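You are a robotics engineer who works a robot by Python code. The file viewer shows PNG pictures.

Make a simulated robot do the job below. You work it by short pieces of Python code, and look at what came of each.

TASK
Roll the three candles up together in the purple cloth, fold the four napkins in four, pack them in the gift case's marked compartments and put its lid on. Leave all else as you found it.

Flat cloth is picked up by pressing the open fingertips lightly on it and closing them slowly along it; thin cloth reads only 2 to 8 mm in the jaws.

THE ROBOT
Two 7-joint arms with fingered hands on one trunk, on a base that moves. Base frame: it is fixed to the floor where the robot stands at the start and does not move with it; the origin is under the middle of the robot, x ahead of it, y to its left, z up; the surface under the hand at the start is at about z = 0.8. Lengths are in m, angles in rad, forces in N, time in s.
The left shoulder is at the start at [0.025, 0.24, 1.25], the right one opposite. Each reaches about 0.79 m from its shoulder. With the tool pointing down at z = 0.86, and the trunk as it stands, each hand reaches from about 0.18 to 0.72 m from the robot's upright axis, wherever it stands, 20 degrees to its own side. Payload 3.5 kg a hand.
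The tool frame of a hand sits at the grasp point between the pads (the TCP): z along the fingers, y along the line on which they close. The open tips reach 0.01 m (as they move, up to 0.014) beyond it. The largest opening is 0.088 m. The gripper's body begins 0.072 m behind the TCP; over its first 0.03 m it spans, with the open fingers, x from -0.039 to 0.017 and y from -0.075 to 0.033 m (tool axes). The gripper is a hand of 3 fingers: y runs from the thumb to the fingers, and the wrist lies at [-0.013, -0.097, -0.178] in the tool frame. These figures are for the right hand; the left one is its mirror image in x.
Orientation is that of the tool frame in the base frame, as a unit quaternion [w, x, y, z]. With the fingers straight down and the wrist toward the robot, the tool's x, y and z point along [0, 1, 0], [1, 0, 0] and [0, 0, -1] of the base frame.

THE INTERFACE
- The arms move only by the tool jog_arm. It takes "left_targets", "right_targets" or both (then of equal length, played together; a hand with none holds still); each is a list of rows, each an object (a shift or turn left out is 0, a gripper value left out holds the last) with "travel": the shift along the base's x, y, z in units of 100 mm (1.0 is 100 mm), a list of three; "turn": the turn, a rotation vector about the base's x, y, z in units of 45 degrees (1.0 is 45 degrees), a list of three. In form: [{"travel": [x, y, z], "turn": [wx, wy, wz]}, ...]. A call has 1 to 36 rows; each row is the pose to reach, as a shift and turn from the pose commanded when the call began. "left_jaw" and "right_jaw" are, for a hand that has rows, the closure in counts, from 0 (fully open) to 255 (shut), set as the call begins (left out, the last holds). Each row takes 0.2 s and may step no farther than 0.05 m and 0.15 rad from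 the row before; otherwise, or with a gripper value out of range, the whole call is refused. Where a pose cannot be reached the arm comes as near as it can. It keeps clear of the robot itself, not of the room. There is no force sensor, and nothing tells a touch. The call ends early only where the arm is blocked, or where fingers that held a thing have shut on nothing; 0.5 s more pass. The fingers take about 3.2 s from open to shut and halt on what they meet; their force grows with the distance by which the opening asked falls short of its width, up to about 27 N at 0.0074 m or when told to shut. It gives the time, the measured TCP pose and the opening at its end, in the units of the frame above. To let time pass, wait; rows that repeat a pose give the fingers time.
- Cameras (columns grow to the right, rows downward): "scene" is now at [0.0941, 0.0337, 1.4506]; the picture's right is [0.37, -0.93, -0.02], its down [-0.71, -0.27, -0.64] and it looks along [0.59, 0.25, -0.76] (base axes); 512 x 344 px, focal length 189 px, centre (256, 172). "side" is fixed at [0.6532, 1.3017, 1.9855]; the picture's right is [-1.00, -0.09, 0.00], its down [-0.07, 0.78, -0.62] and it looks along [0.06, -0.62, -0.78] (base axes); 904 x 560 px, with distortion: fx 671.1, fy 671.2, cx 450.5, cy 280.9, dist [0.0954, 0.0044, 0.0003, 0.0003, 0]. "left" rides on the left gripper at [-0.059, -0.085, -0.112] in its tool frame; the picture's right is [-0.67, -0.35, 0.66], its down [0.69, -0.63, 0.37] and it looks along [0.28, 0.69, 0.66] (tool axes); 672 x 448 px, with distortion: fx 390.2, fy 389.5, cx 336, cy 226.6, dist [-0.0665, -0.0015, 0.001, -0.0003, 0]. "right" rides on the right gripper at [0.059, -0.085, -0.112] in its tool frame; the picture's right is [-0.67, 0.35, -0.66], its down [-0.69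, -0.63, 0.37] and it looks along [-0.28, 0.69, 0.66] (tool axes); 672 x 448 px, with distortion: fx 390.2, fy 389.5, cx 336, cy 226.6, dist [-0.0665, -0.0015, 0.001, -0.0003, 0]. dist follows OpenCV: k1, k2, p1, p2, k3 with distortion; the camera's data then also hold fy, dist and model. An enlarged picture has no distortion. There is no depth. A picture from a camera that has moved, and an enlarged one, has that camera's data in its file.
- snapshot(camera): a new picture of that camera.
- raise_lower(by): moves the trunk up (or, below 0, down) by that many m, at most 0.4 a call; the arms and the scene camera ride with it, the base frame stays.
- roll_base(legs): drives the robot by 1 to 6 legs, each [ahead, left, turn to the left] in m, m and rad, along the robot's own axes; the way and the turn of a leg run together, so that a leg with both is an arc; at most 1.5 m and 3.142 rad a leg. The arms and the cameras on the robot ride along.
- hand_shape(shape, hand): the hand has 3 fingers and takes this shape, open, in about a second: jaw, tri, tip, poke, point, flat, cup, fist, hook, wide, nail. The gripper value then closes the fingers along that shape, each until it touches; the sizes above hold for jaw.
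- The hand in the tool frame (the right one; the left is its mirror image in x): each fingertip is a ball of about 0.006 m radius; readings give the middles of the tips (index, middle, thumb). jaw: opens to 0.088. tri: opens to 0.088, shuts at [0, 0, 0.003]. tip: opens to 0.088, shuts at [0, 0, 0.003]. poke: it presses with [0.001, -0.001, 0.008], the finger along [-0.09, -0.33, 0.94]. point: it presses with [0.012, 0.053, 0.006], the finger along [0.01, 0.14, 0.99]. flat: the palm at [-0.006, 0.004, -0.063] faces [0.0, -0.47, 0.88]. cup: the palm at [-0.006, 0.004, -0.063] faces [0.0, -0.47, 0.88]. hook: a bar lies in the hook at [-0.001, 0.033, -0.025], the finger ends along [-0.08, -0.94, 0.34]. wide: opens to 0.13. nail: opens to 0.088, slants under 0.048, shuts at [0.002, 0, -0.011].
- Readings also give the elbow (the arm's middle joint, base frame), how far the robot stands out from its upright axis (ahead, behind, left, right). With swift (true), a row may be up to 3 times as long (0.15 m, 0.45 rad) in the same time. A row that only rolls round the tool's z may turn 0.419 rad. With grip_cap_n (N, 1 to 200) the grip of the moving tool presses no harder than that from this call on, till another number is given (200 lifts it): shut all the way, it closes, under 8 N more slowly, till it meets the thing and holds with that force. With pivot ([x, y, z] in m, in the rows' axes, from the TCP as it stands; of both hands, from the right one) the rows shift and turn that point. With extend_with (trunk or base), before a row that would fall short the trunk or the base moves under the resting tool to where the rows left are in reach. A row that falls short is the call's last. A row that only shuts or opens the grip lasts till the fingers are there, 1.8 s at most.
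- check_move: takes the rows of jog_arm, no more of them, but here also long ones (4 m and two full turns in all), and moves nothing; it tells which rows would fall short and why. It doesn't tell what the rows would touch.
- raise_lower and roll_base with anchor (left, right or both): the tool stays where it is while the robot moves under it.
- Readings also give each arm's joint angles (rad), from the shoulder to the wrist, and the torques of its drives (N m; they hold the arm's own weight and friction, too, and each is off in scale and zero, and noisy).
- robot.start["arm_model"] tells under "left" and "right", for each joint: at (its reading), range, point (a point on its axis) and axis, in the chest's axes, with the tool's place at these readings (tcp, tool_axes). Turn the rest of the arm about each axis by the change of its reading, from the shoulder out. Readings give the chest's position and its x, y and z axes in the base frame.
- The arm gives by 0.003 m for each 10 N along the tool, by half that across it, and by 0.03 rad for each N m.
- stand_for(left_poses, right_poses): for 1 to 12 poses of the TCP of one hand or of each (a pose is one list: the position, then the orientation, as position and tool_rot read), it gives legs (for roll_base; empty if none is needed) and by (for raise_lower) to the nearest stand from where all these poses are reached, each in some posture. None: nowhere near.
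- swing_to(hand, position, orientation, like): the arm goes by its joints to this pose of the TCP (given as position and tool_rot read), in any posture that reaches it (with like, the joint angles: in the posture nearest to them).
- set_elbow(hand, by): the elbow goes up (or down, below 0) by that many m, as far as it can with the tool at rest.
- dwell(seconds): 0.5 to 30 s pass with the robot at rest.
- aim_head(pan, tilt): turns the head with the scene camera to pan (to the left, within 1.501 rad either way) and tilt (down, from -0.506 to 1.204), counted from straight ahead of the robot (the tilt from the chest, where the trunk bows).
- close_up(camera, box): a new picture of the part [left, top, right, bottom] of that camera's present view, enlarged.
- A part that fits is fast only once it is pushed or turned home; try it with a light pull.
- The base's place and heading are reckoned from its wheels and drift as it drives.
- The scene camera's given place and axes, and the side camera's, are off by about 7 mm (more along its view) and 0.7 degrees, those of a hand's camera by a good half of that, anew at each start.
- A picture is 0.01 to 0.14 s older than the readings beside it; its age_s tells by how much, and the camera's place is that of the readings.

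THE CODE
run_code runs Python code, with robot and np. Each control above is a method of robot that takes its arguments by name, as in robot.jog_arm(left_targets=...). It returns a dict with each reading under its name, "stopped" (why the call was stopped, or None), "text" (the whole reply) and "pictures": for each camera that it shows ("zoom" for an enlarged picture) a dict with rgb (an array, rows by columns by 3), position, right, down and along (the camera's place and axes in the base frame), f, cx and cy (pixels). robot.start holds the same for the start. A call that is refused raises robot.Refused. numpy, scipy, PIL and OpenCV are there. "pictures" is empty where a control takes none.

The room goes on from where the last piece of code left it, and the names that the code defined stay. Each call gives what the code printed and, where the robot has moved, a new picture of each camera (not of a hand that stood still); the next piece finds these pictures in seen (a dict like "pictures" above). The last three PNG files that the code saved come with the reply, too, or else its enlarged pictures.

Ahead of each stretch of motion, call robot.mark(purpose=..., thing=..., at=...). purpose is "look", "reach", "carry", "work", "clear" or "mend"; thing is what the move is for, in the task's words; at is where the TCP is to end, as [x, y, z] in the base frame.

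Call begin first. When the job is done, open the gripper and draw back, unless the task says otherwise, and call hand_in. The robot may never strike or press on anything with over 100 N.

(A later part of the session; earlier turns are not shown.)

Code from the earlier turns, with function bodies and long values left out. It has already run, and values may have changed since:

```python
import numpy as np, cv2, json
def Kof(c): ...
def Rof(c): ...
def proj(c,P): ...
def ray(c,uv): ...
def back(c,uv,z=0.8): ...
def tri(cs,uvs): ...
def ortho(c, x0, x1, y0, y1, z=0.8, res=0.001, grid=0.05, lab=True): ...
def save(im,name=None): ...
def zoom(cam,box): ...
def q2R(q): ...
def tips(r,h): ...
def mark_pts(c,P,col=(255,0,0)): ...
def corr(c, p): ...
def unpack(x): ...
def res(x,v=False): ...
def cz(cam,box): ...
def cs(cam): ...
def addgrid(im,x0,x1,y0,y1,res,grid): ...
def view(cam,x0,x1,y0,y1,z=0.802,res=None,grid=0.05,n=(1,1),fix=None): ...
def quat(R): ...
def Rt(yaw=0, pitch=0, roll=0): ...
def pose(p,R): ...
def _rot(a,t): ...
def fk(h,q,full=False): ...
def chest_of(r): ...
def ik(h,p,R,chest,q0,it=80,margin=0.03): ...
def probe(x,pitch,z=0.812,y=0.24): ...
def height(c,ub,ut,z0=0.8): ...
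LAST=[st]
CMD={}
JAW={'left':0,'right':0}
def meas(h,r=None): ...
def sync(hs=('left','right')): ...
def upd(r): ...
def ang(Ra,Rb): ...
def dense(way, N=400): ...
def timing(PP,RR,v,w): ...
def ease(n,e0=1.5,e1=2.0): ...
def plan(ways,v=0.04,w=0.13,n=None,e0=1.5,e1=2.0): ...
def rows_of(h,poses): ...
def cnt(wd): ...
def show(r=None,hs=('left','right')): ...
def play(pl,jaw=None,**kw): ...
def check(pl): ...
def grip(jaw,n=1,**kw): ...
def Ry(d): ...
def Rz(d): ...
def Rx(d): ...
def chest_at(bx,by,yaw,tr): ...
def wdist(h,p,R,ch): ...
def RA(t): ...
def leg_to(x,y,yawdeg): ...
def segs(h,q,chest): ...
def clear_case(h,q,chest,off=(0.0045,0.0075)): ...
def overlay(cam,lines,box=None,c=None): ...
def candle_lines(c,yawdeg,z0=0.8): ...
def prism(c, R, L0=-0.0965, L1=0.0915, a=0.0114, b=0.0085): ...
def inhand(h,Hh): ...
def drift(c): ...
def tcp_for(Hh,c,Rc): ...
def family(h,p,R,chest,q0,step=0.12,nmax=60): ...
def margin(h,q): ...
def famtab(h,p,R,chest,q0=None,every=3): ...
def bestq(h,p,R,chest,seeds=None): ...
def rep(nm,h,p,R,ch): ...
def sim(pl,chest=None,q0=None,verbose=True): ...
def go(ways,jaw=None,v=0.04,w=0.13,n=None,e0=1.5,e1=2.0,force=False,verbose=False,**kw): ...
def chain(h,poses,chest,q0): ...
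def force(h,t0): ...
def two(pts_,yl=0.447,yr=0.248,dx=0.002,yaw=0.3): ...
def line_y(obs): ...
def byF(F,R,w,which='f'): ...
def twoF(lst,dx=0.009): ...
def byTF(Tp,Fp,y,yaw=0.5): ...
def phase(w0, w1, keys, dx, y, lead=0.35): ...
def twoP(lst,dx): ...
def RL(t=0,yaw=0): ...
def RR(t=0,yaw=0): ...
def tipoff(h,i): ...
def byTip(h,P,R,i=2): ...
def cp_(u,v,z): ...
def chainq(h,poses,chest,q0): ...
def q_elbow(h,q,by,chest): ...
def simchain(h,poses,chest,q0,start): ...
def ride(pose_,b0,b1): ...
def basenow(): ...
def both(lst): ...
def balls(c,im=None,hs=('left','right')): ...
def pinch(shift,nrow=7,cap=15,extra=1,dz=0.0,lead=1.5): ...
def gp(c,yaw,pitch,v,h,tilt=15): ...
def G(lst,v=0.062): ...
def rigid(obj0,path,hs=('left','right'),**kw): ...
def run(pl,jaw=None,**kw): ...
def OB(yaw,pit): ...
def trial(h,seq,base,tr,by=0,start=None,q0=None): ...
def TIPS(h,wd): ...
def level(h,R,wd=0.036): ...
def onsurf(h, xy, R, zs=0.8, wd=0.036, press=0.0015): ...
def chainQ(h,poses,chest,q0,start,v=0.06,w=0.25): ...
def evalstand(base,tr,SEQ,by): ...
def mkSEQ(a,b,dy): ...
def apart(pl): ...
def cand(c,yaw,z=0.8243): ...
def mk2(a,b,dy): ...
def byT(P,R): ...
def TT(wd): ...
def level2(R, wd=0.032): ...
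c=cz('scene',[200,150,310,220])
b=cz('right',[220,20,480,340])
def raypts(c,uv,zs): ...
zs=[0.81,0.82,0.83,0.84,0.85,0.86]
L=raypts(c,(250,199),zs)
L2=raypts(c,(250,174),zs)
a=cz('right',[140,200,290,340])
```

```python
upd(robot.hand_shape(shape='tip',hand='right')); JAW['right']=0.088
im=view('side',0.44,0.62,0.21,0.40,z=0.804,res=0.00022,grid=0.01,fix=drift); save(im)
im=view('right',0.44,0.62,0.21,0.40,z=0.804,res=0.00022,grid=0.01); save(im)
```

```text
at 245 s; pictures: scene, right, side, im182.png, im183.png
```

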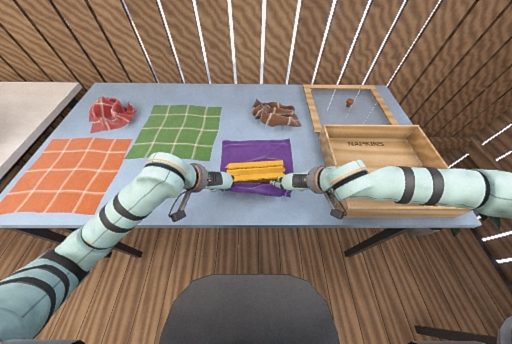

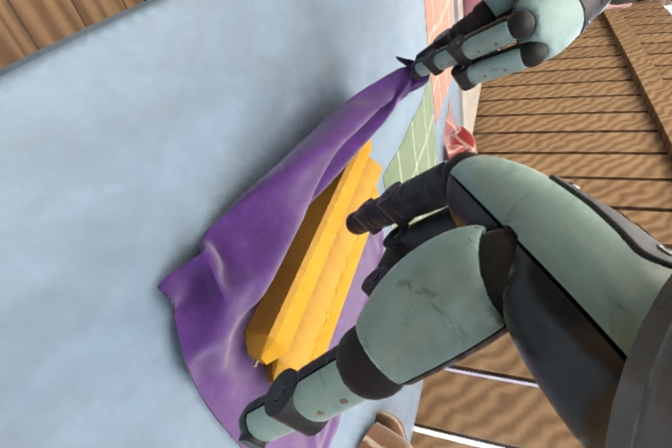

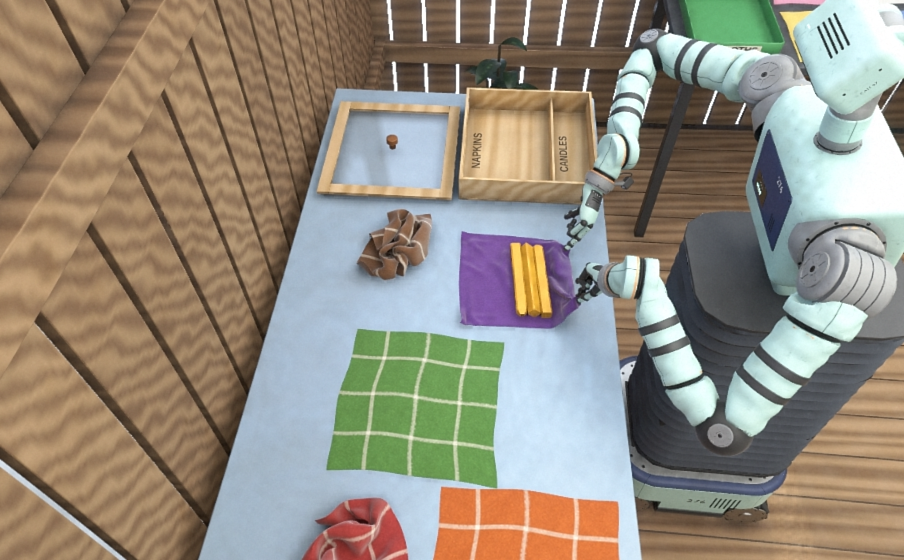

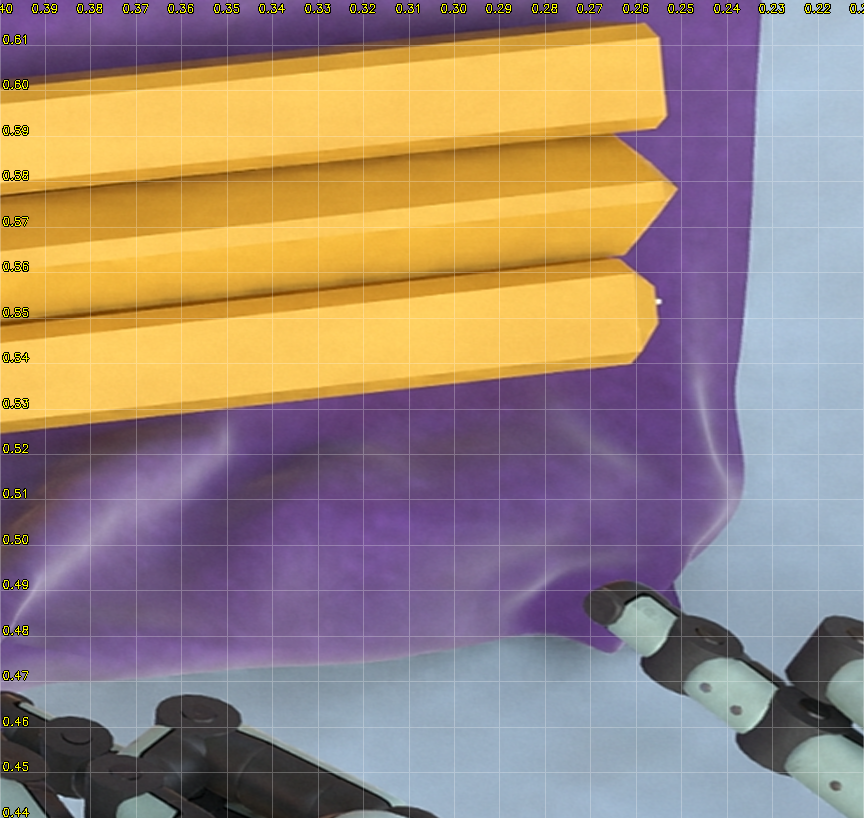

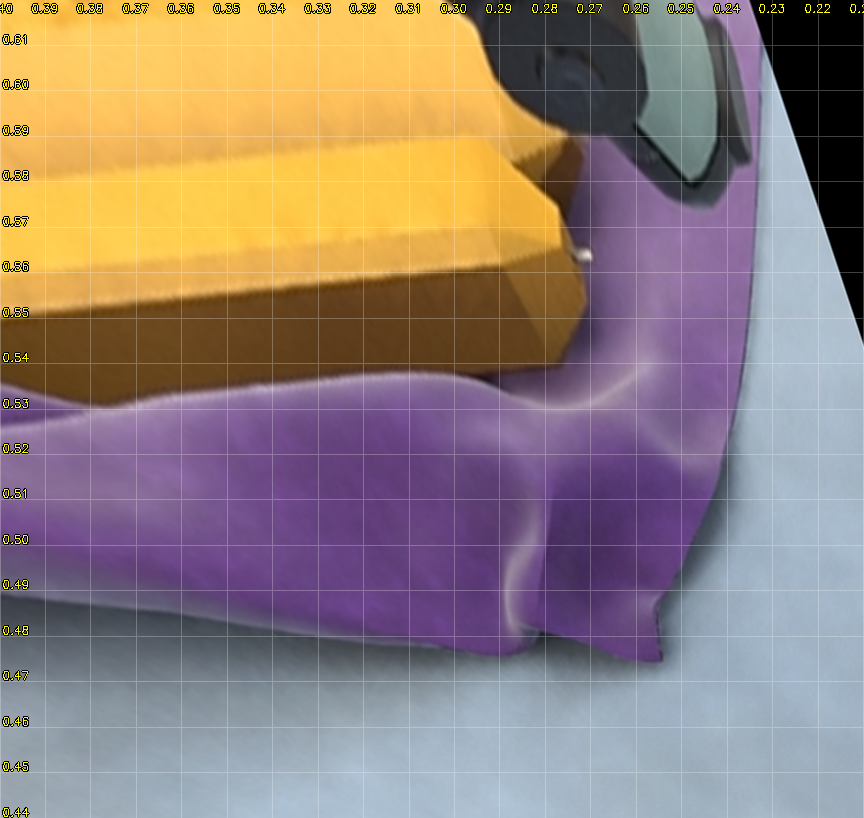

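```python
def ontip(xy,R,wd,zs=0.80,press=0.0012):
    T=TT(wd)@R.T; return (np.array([xy[0],xy[1],zs+0.0073-press])-T.mean(0),R)
Rq=level2(RR(-35,0),0.026)
pq=ontip((0.5225,0.263),Rq,0.026)
robot.mark(purpose='mend',thing='purple cloth',at=[float(v) for v in pq[0]])
t0=np.array(LAST[0]['right_joint torques'])
go({'right':[(pq[0]+[-0.018,0.003,0.04],Rq),(pq[0]+[-0.003,0,0.015],Rq),pq]},jaw={'right':0.026},n=11,verbose=True)
print(force('right',t0).round(1), tips(LAST[0],'right').round(4), LAST[0]['right_grip_width'])
save(cz('right',[200,200,420,420])['rgb'])
```

```text
right OK rows 11 worst 0.0002 q [ 0.95  1.05 -1.34  2.01  0.66 -0.55 -0.01] elbow [ 0.319 -0.08   1.063] arm to case/table [0.104 0.16 ] limit 4 0.28 step 0.04
[1.2 0.4 2.6] [[0.5205 0.2825 0.8073]
 [0.5022 0.2602 0.8465]
 [0.5224 0.2439 0.8078]] 0.0245
at 247 s; pictures: scene, right, side, im184.png
```

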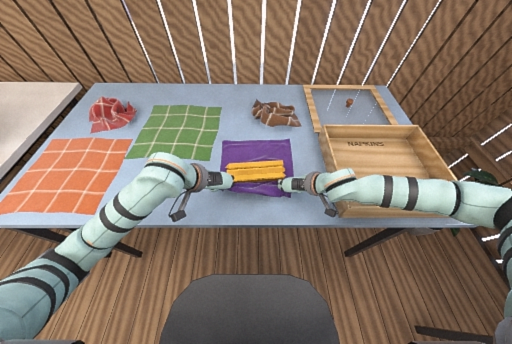

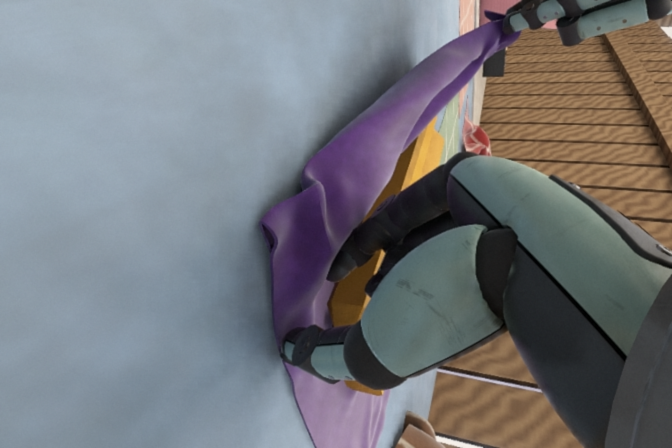

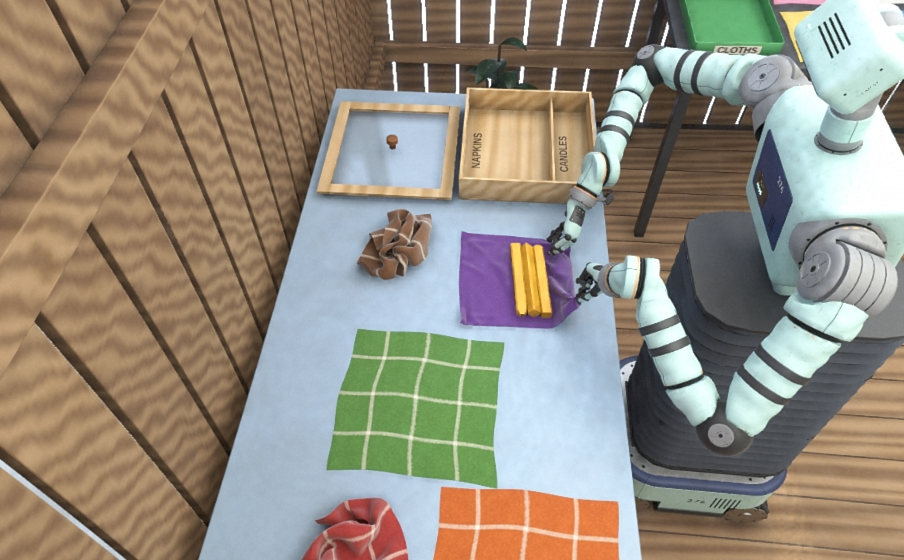

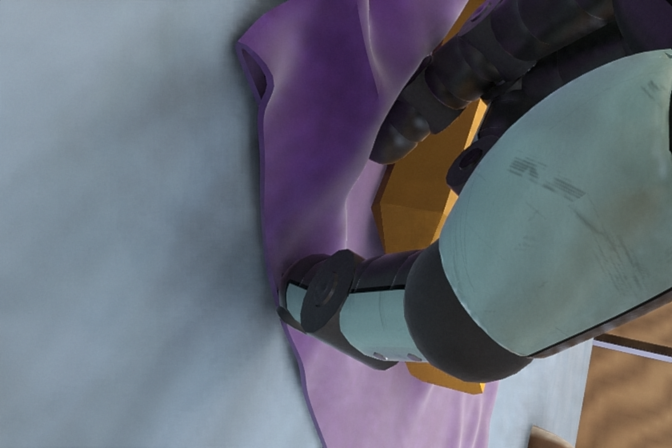

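```python
pinch({'right':[0,0.007,0]},nrow=4,extra=0); print(LAST[0]['right_fingertips'])
p0=CMD['right'][0]
go({'right':[(p0+[0.001,0,0.012],RR(-28,0)),([0.527,0.272,0.832],RR(-8,0)),([0.53,0.273,0.838],RR(12,0))]},v=0.015,w=0.13,verbose=True)
save(cz('right',[140,150,420,420])['rgb'])
save(cz('scene',[200,150,310,220])['rgb'])
save(cz('left',[270,20,450,260])['rgb'])
```

```text
[[0.0012, 0.008, 0.0045], [-0.0069, -0.0029, -0.0399], [-0.0008, -0.0059, 0.0037]]
right OK rows 8 worst 0.0002 q [ 1.39  0.87 -1.59  1.46  2.53 -0.99 -0.77] elbow [ 0.396 -0.008  1.132] arm to case/table [0.116 0.169] limit 5 0.33 step 0.46
at 251 s; pictures: scene, right, side, im185.png, im186.png, im187.png
```

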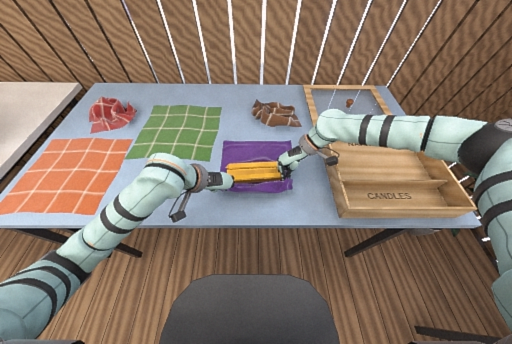

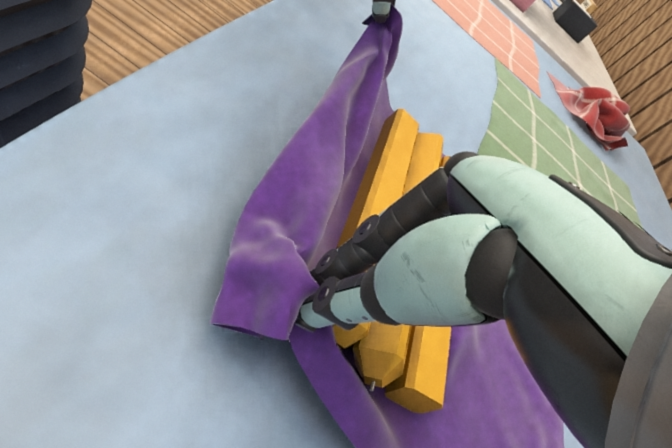

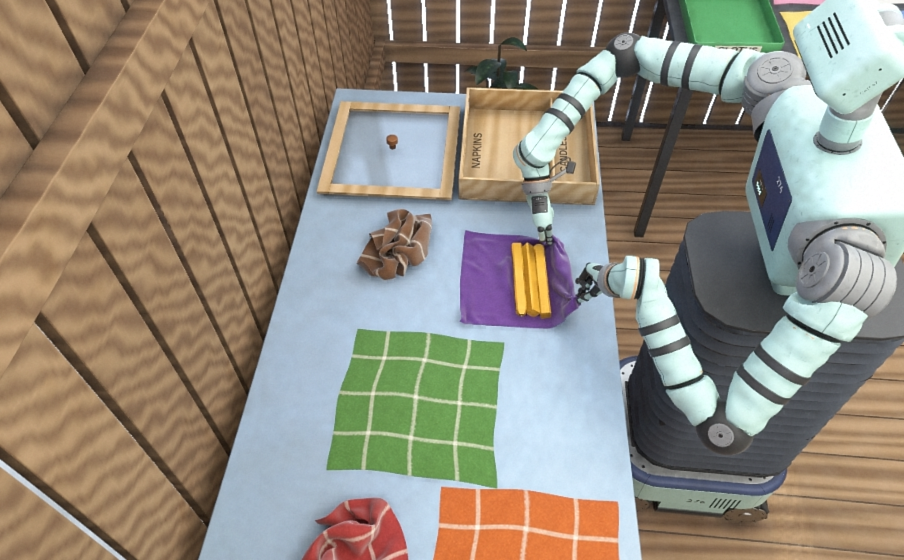

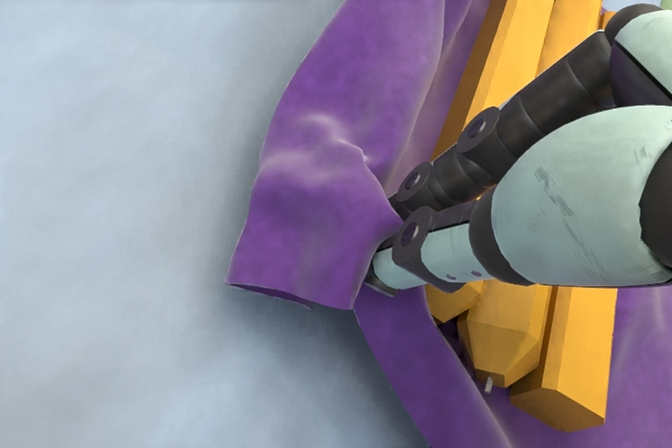

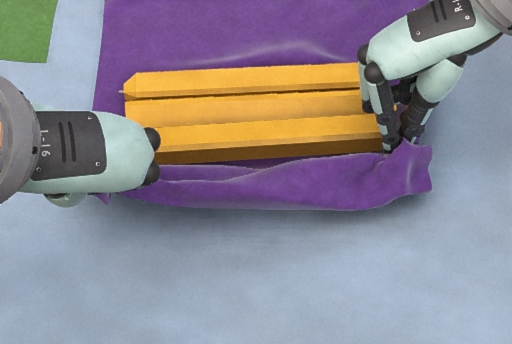

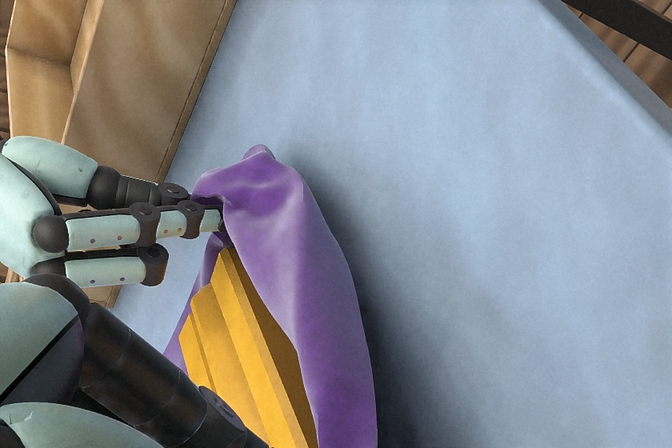

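```python
a=cz('right',[140,150,420,420]); c=cz('scene',[200,150,310,220]); l=cz('left',[270,20,450,260])
print('fold',tri([a,c],[(228,284),(431,190)]))
print('top corner',tri([a,c],[(353,308),(432,147)]))
save(cz('right',[200,295,310,365])['rgb'])
save(cz('scene',[270,172,300,197])['rgb'])
```

```text
fold (array([0.5001, 0.2477, 0.8174]), [0.0002617863624466729, 0.00026178636244681477])
top corner (array([0.5231, 0.249 , 0.8384]), [0.0007873518980931459, 0.0007873518980931204])
at 251 s; pictures: im188.png, im189.png
```

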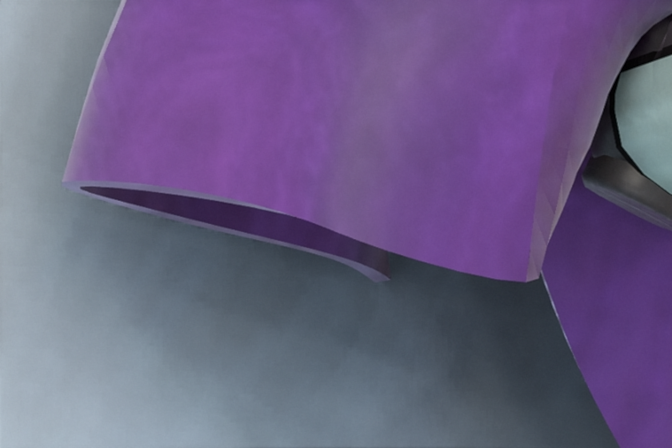

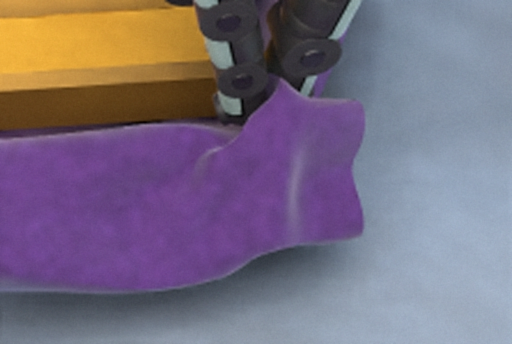

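```python
a=cz('right',[200,295,310,365])
for z in [0.802,0.806,0.81,0.815,0.82,0.825,0.83]:
    P=back(a,(387,279),z)[0]; print(z,P.round(4),round(np.linalg.norm(P-[0.5001,0.2477,0.8174]),4))
print(a['position'])
save(cz('side',[535,228,575,258])['rgb'])
```

```text
0.802 [0.5228 0.261  0.802 ] 0.0305
0.806 [0.5221 0.2591 0.806 ] 0.0273
0.81 [0.5214 0.2573 0.81  ] 0.0245
0.815 [0.5204 0.255  0.815 ] 0.0217
0.82 [0.5195 0.2527 0.82  ] 0.0202
0.825 [0.5186 0.2504 0.825 ] 0.0202
0.83 [0.5177 0.2481 0.83  ] 0.0216
[0.4932 0.1869 0.9623]
at 251 s; pictures: im190.png
```

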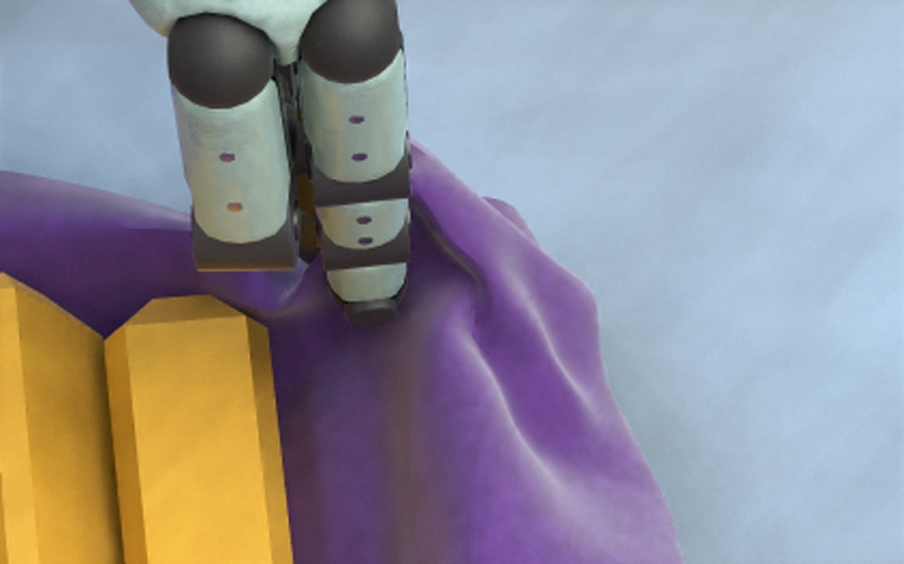

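```python
t0=np.array(LAST[0]['right_joint torques'])
go({'right':[([0.534,0.272,0.855],RR(17,0))]},v=0.008,verbose=True)
print(force('right',t0).round(1))
save(cz('right',[140,150,420,420])['rgb'])
save(cz('scene',[200,150,310,220])['rgb'])
save(cz('side',[510,225,610,345])['rgb'])
```

```text
right OK rows 4 worst 0.0001 q [ 1.41  0.85 -1.57  1.38  2.65 -1.13 -0.72] elbow [ 0.401 -0.001  1.135] arm to case/table [0.155 0.211] limit 5 0.22 step 0.06
[-0.6 -0.3 -0.4]
at 252 s; pictures: scene, right, side, im191.png, im192.png, im193.png
```

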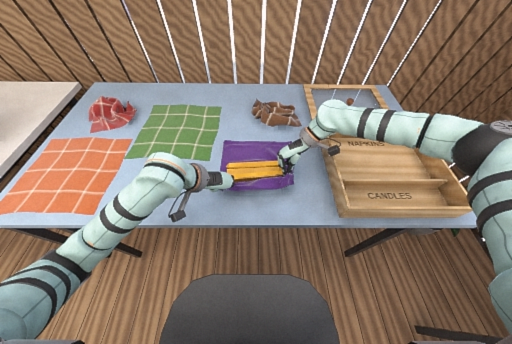

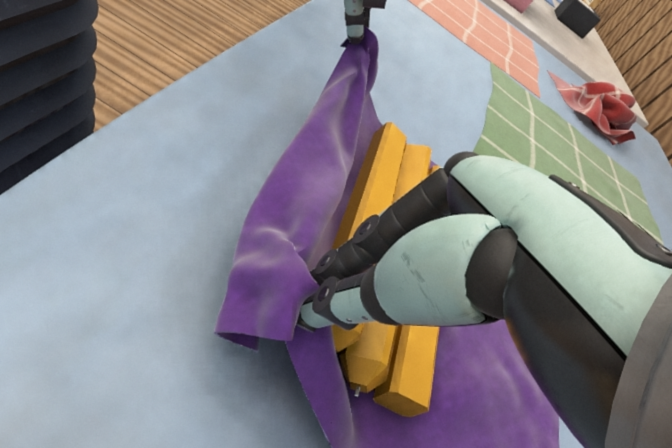

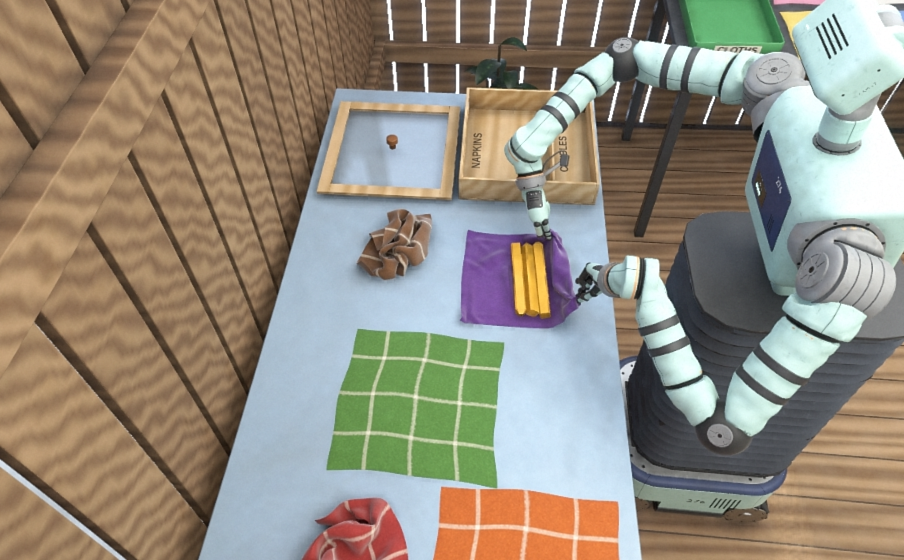

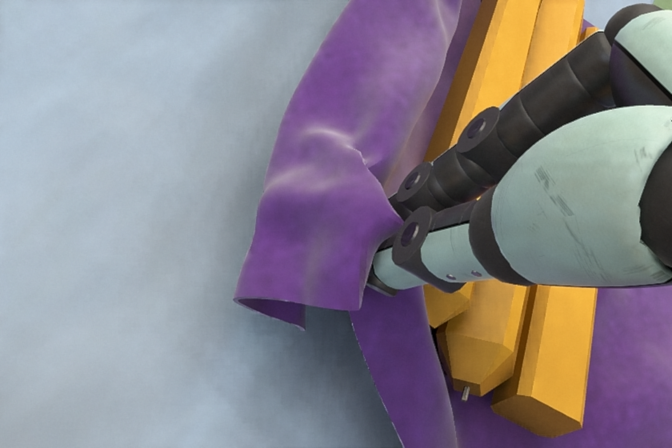

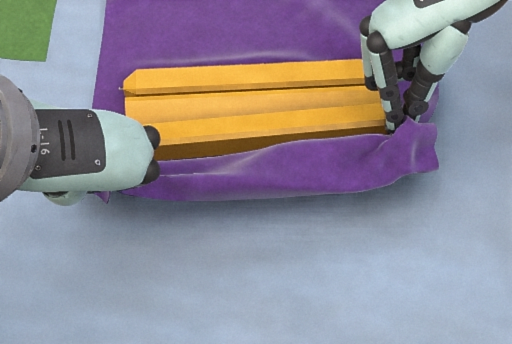

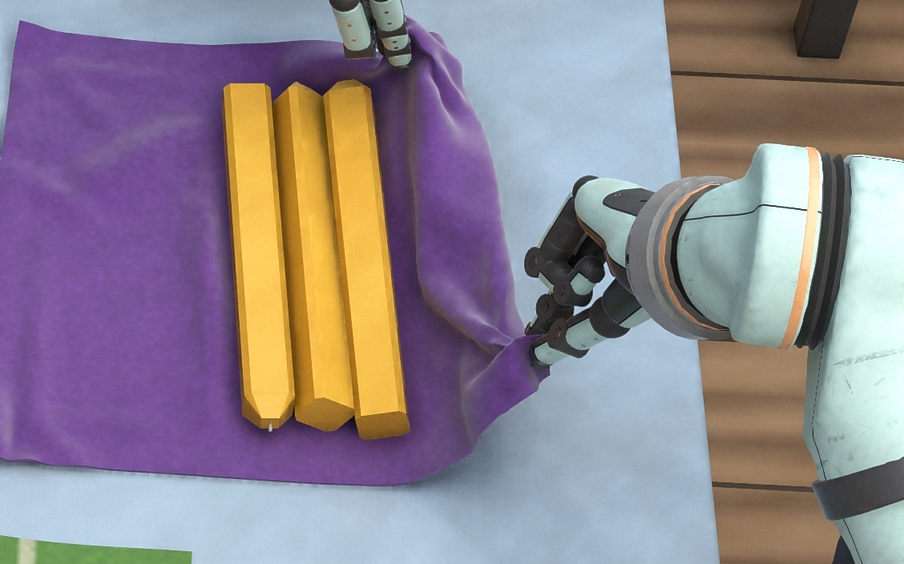

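```python
a=cz('right',[140,150,420,420]); c=cz('scene',[200,150,310,220]); l=cz('left',[270,20,450,260])
F=tri([a,c],[(234,298),(438,168)]); print('fold',F)
print('top corner',tri([a,c],[(361,309),(436,124)]))
for z in [0.802,0.806,0.81,0.815,0.82,0.825,0.83]:
    P=back(a,(303,331),z)[0]; print(z,P.round(4),round(np.linalg.norm(P-F[0]),4))
zs=[0.80,0.81,0.82,0.83,0.84]
Ls=[back(c,(u,v),z)[0] for u,v in [(250,198),(330,192)] for z in zs]; print(np.round(Ls,3).tolist())
save(overlay('left',Ls,c=l)); save(overlay('right',Ls,c=cz('right',[180,0,460,300])))
```

```text
fold (array([0.5056, 0.2459, 0.836 ]), [0.0003981010791795124, 0.00039810107917955954])
top corner (array([0.5291, 0.2493, 0.8562]), [0.0007490454050845361, 0.0007490454050846115])
0.802 [0.5265 0.2617 0.802 ] 0.0429
0.806 [0.5261 0.26   0.806 ] 0.0389
0.81 [0.5257 0.2583 0.81  ] 0.0351
0.815 [0.5252 0.2562 0.815 ] 0.0305
0.82 [0.5247 0.2542 0.82  ] 0.0262
0.825 [0.5242 0.2521 0.825 ] 0.0224
0.83 [0.5237 0.25   0.83  ] 0.0195
[[0.5, 0.373, 0.8], [0.494, 0.373, 0.81], [0.489, 0.373, 0.82], [0.483, 0.373, 0.83], [0.478, 0.373, 0.84], [0.506, 0.317, 0.8], [0.5, 0.318, 0.81], [0.495, 0.319, 0.82], [0.489, 0.319, 0.83], [0.484, 0.32, 0.84]]
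at 252 s; pictures: im194.png, im195.png
```

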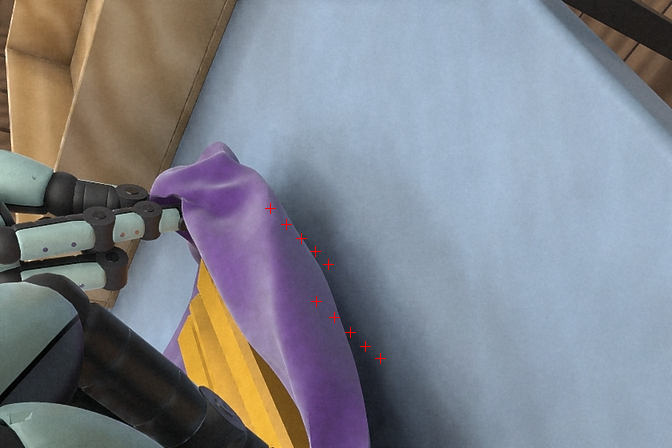

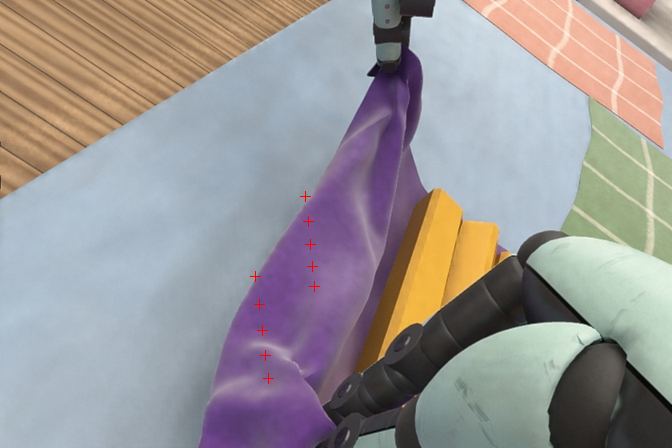

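```python
go({'right':[([0.515,0.273,0.856],RR(12,0)),([0.497,0.274,0.846],RR(4,0))],
    'left':[([0.455,0.461,0.862],RL(-20,14)),([0.442,0.461,0.84],RL(-18,14))]},v=0.012,verbose=True)
save(cz('right',[140,150,420,420])['rgb'])
save(cz('scene',[200,150,310,220])['rgb'])
```

```text
right OK rows 6 worst 0.0001 q [ 1.37  1.   -1.56  1.77  2.18 -0.78 -0.6 ] elbow [ 0.377 -0.042  1.14 ] arm to case/table [0.165 0.222] limit 5 0.29 step 0.11
left OK rows 6 worst 0.0002 q [ 0.36  0.56 -0.55  2.25  1.13 -1.57 -0.01] elbow [0.21  0.753 0.907] arm to case/table [0.454 0.18 ] limit 4 0.25 step 0.02
arms apart 0.2
at 253 s; pictures: scene, right, left, side, im196.png, im197.png
```

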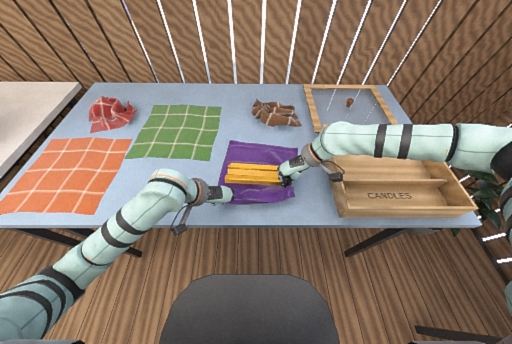

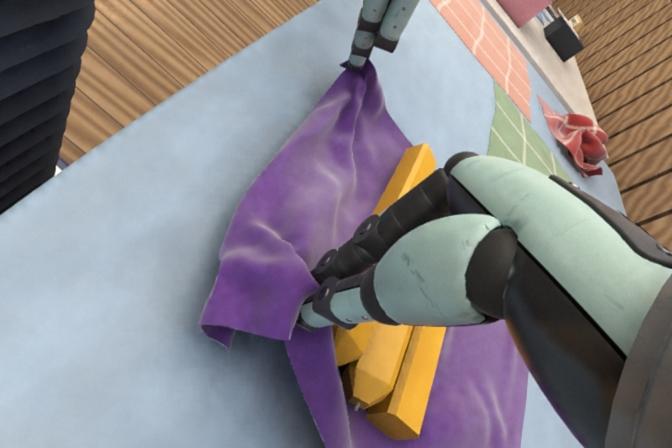

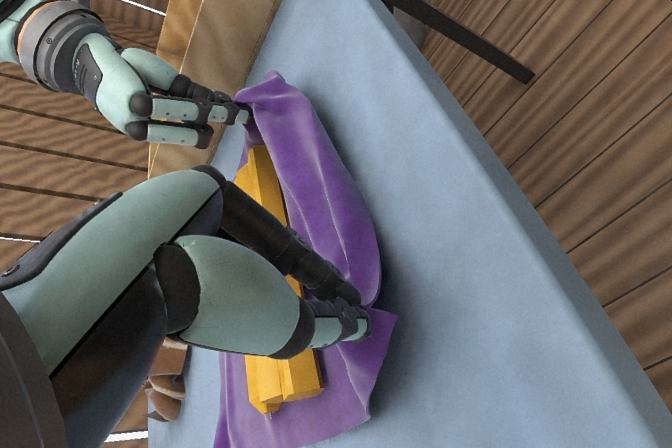

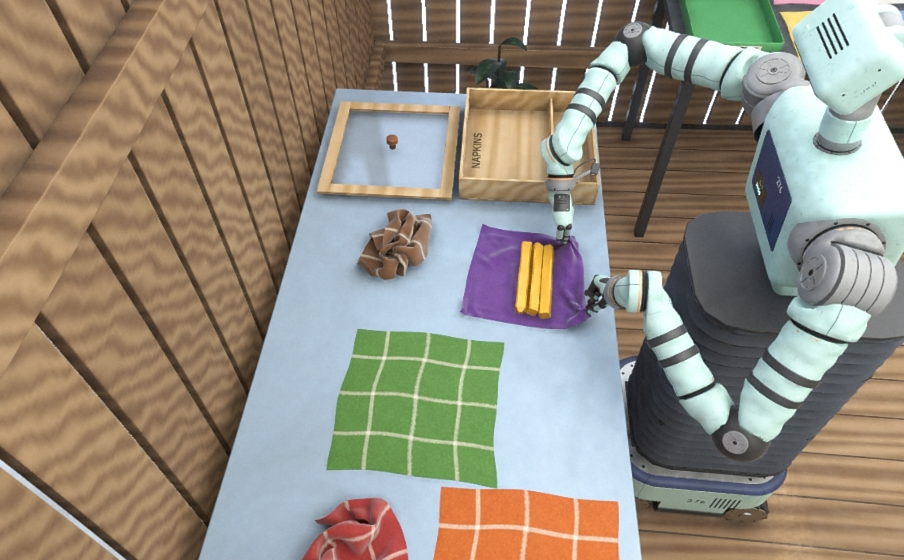

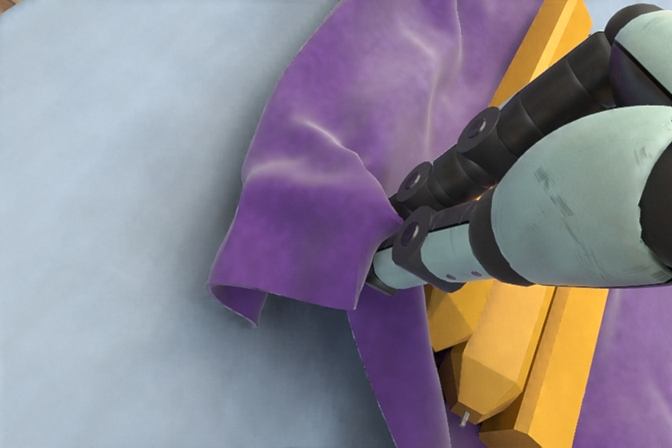

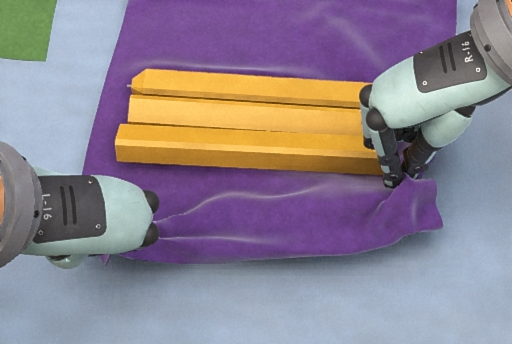

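```python
a=cz('right',[140,150,420,420]); c=cz('scene',[200,150,310,220])
F=tri([a,c],[(208,283),(443,226)]); print('fold',F)
for z in [0.802,0.806,0.81,0.815]:
    P=back(a,(255,326),z)[0]; print(z,P.round(4),round(np.linalg.norm(P-F[0]),4))
im=view('side',0.40,0.74,0.19,0.54,z=0.804,res=0.0004,grid=0.02,fix=drift); save(im)
```

```text
fold (array([0.4655, 0.245 , 0.8279]), [0.000576753581805847, 0.0005767535818059111])
0.802 [0.4859 0.2534 0.802 ] 0.034
0.806 [0.4848 0.2518 0.806 ] 0.03
0.81 [0.4838 0.2502 0.81  ] 0.0261
0.815 [0.4825 0.2482 0.815 ] 0.0216
at 253 s; pictures: im198.png
```

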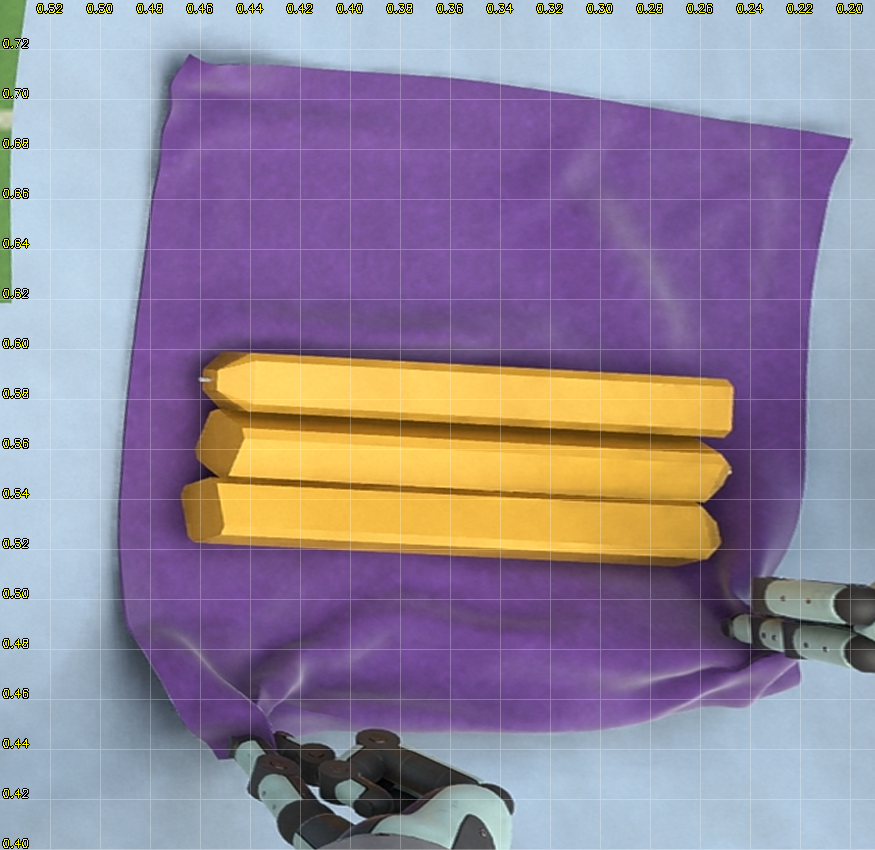

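```python
go({'right':[([0.497,0.273,0.840],RR(0,0)),([0.511,0.272,0.843],RR(-4,0)),([0.523,0.272,0.843],RR(-6,0))]},v=0.008,verbose=True)
a=cz('right',[140,150,420,420]); save(a['rgb'])
c=cz('scene',[200,150,310,220]); save(c['rgb'])
```

```text
right OK rows 6 worst 0.0001 q [ 1.36  1.01 -1.56  1.79  1.95 -0.66 -0.59] elbow [ 0.375 -0.045  1.139] arm to case/table [0.162 0.219] limit 4 0.69 step 0.13
at 255 s; pictures: scene, right, side, im199.png, im200.png
```

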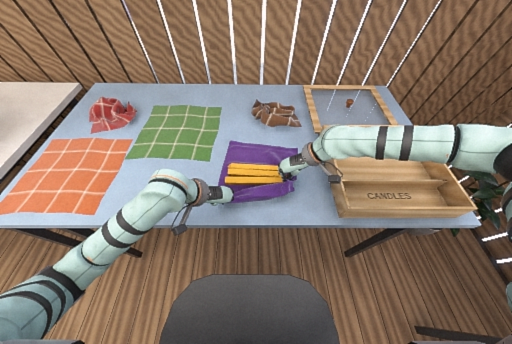

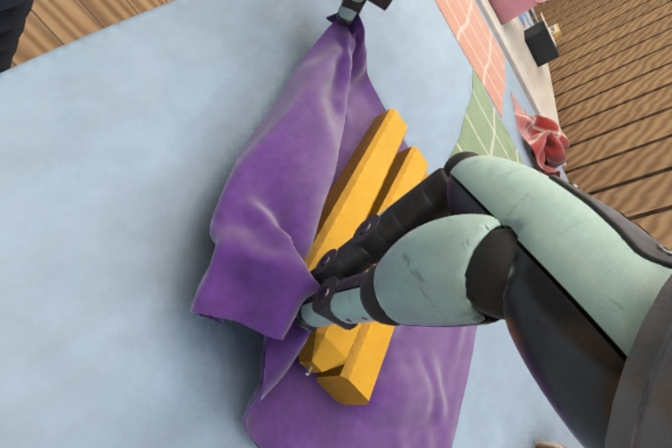

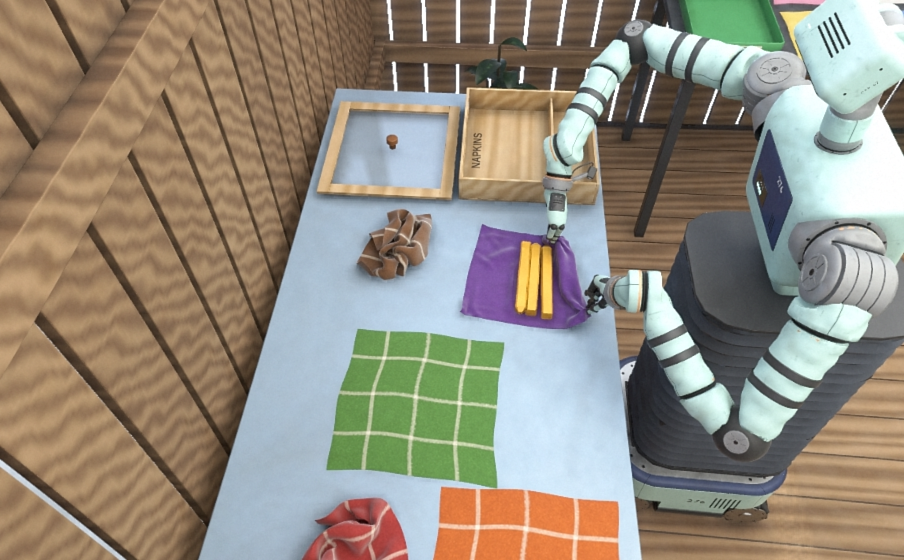

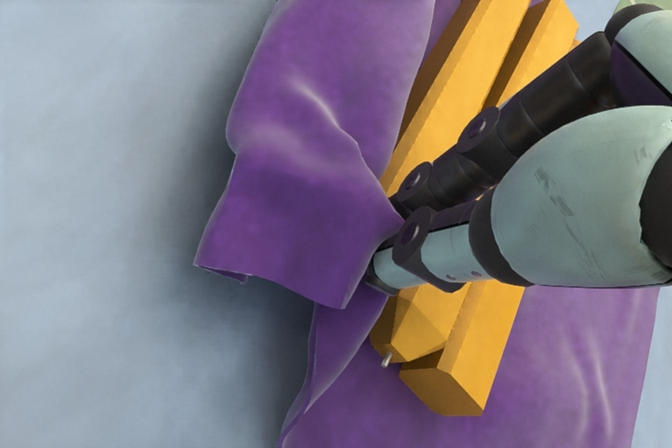

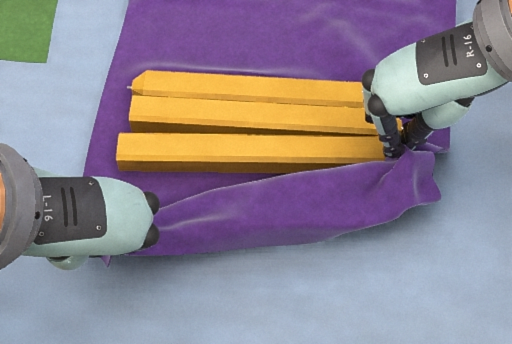

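```python
go({'right':[([0.503,0.272,0.842],RR(-4,0)),([0.486,0.272,0.832],RR(-8,0))]},v=0.012,verbose=True)
grip({'right':0.028},n=1)
go({'right':[([0.478,0.262,0.852],RR(-15,0))]},v=0.015)
a=cz('right',[140,150,420,420]); save(a['rgb'])
c=cz('scene',[200,150,310,220]); save(c['rgb'])
im=view('side',0.40,0.74,0.19,0.54,z=0.804,res=0.0004,grid=0.02,fix=drift); save(im)
```

```text
right OK rows 6 worst 0.0002 q [ 1.36  1.06 -1.65  1.94  1.66 -0.52 -0.39] elbow [ 0.367 -0.054  1.146] arm to case/table [0.154 0.21 ] limit 4 0.57 step 0.12
at 259 s; pictures: scene, right, side, im201.png, im202.png, im203.png
```

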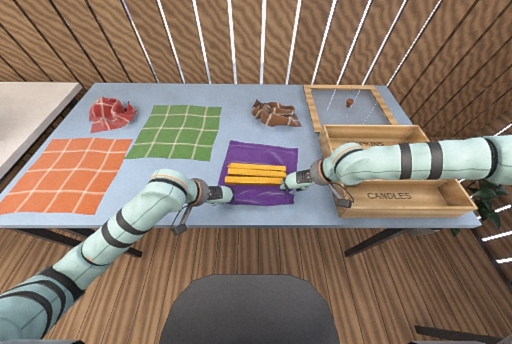

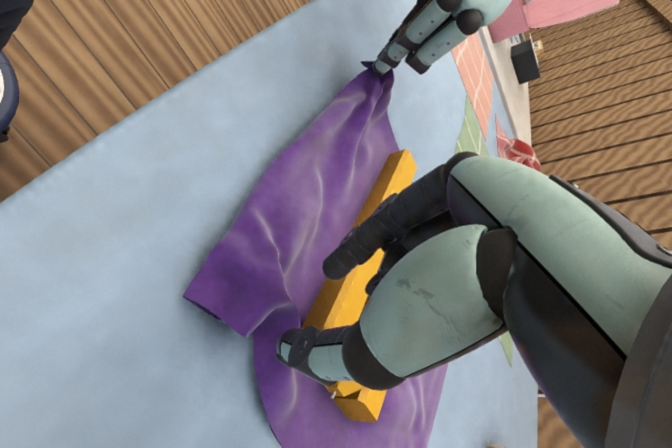

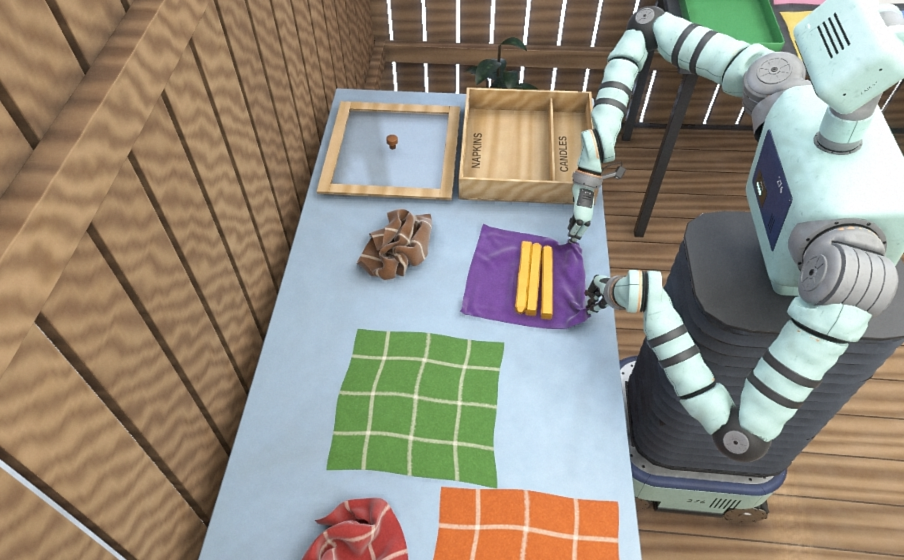

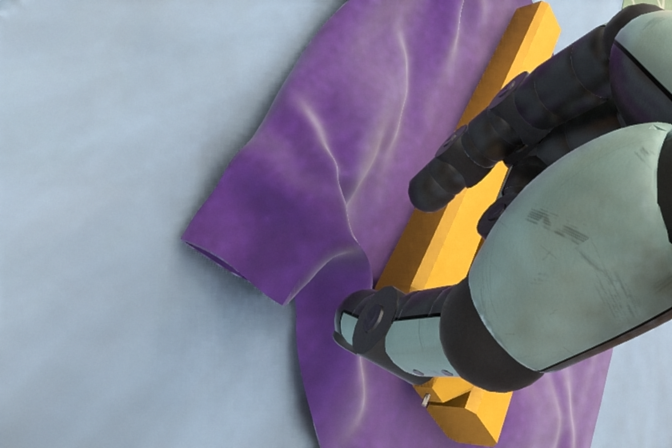

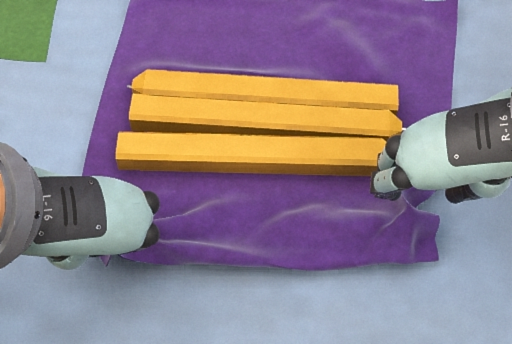

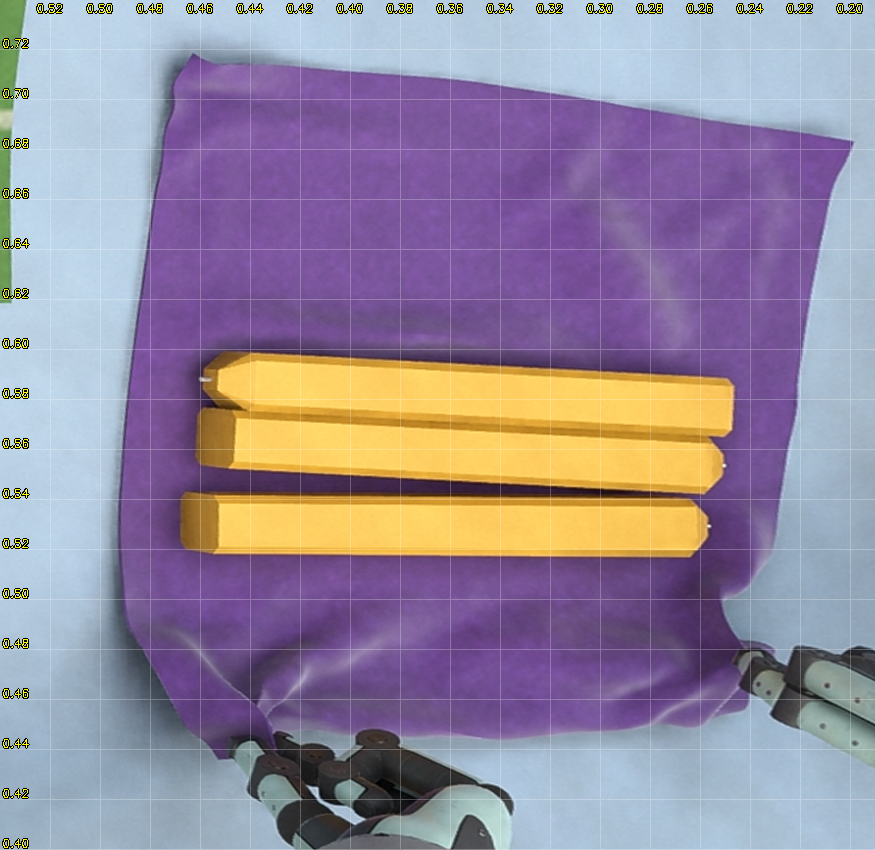

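```python
a=cz('right',[175,270,275,350]); save(a['rgb'])
c=cz('scene',[278,183,303,207]); save(c['rgb'])
l=cs('left'); save(l['rgb'])
print(a['position'])
```

```text
[0.3896 0.176  0.9471]
at 259 s; pictures: im204.png, im205.png, im206.png
```

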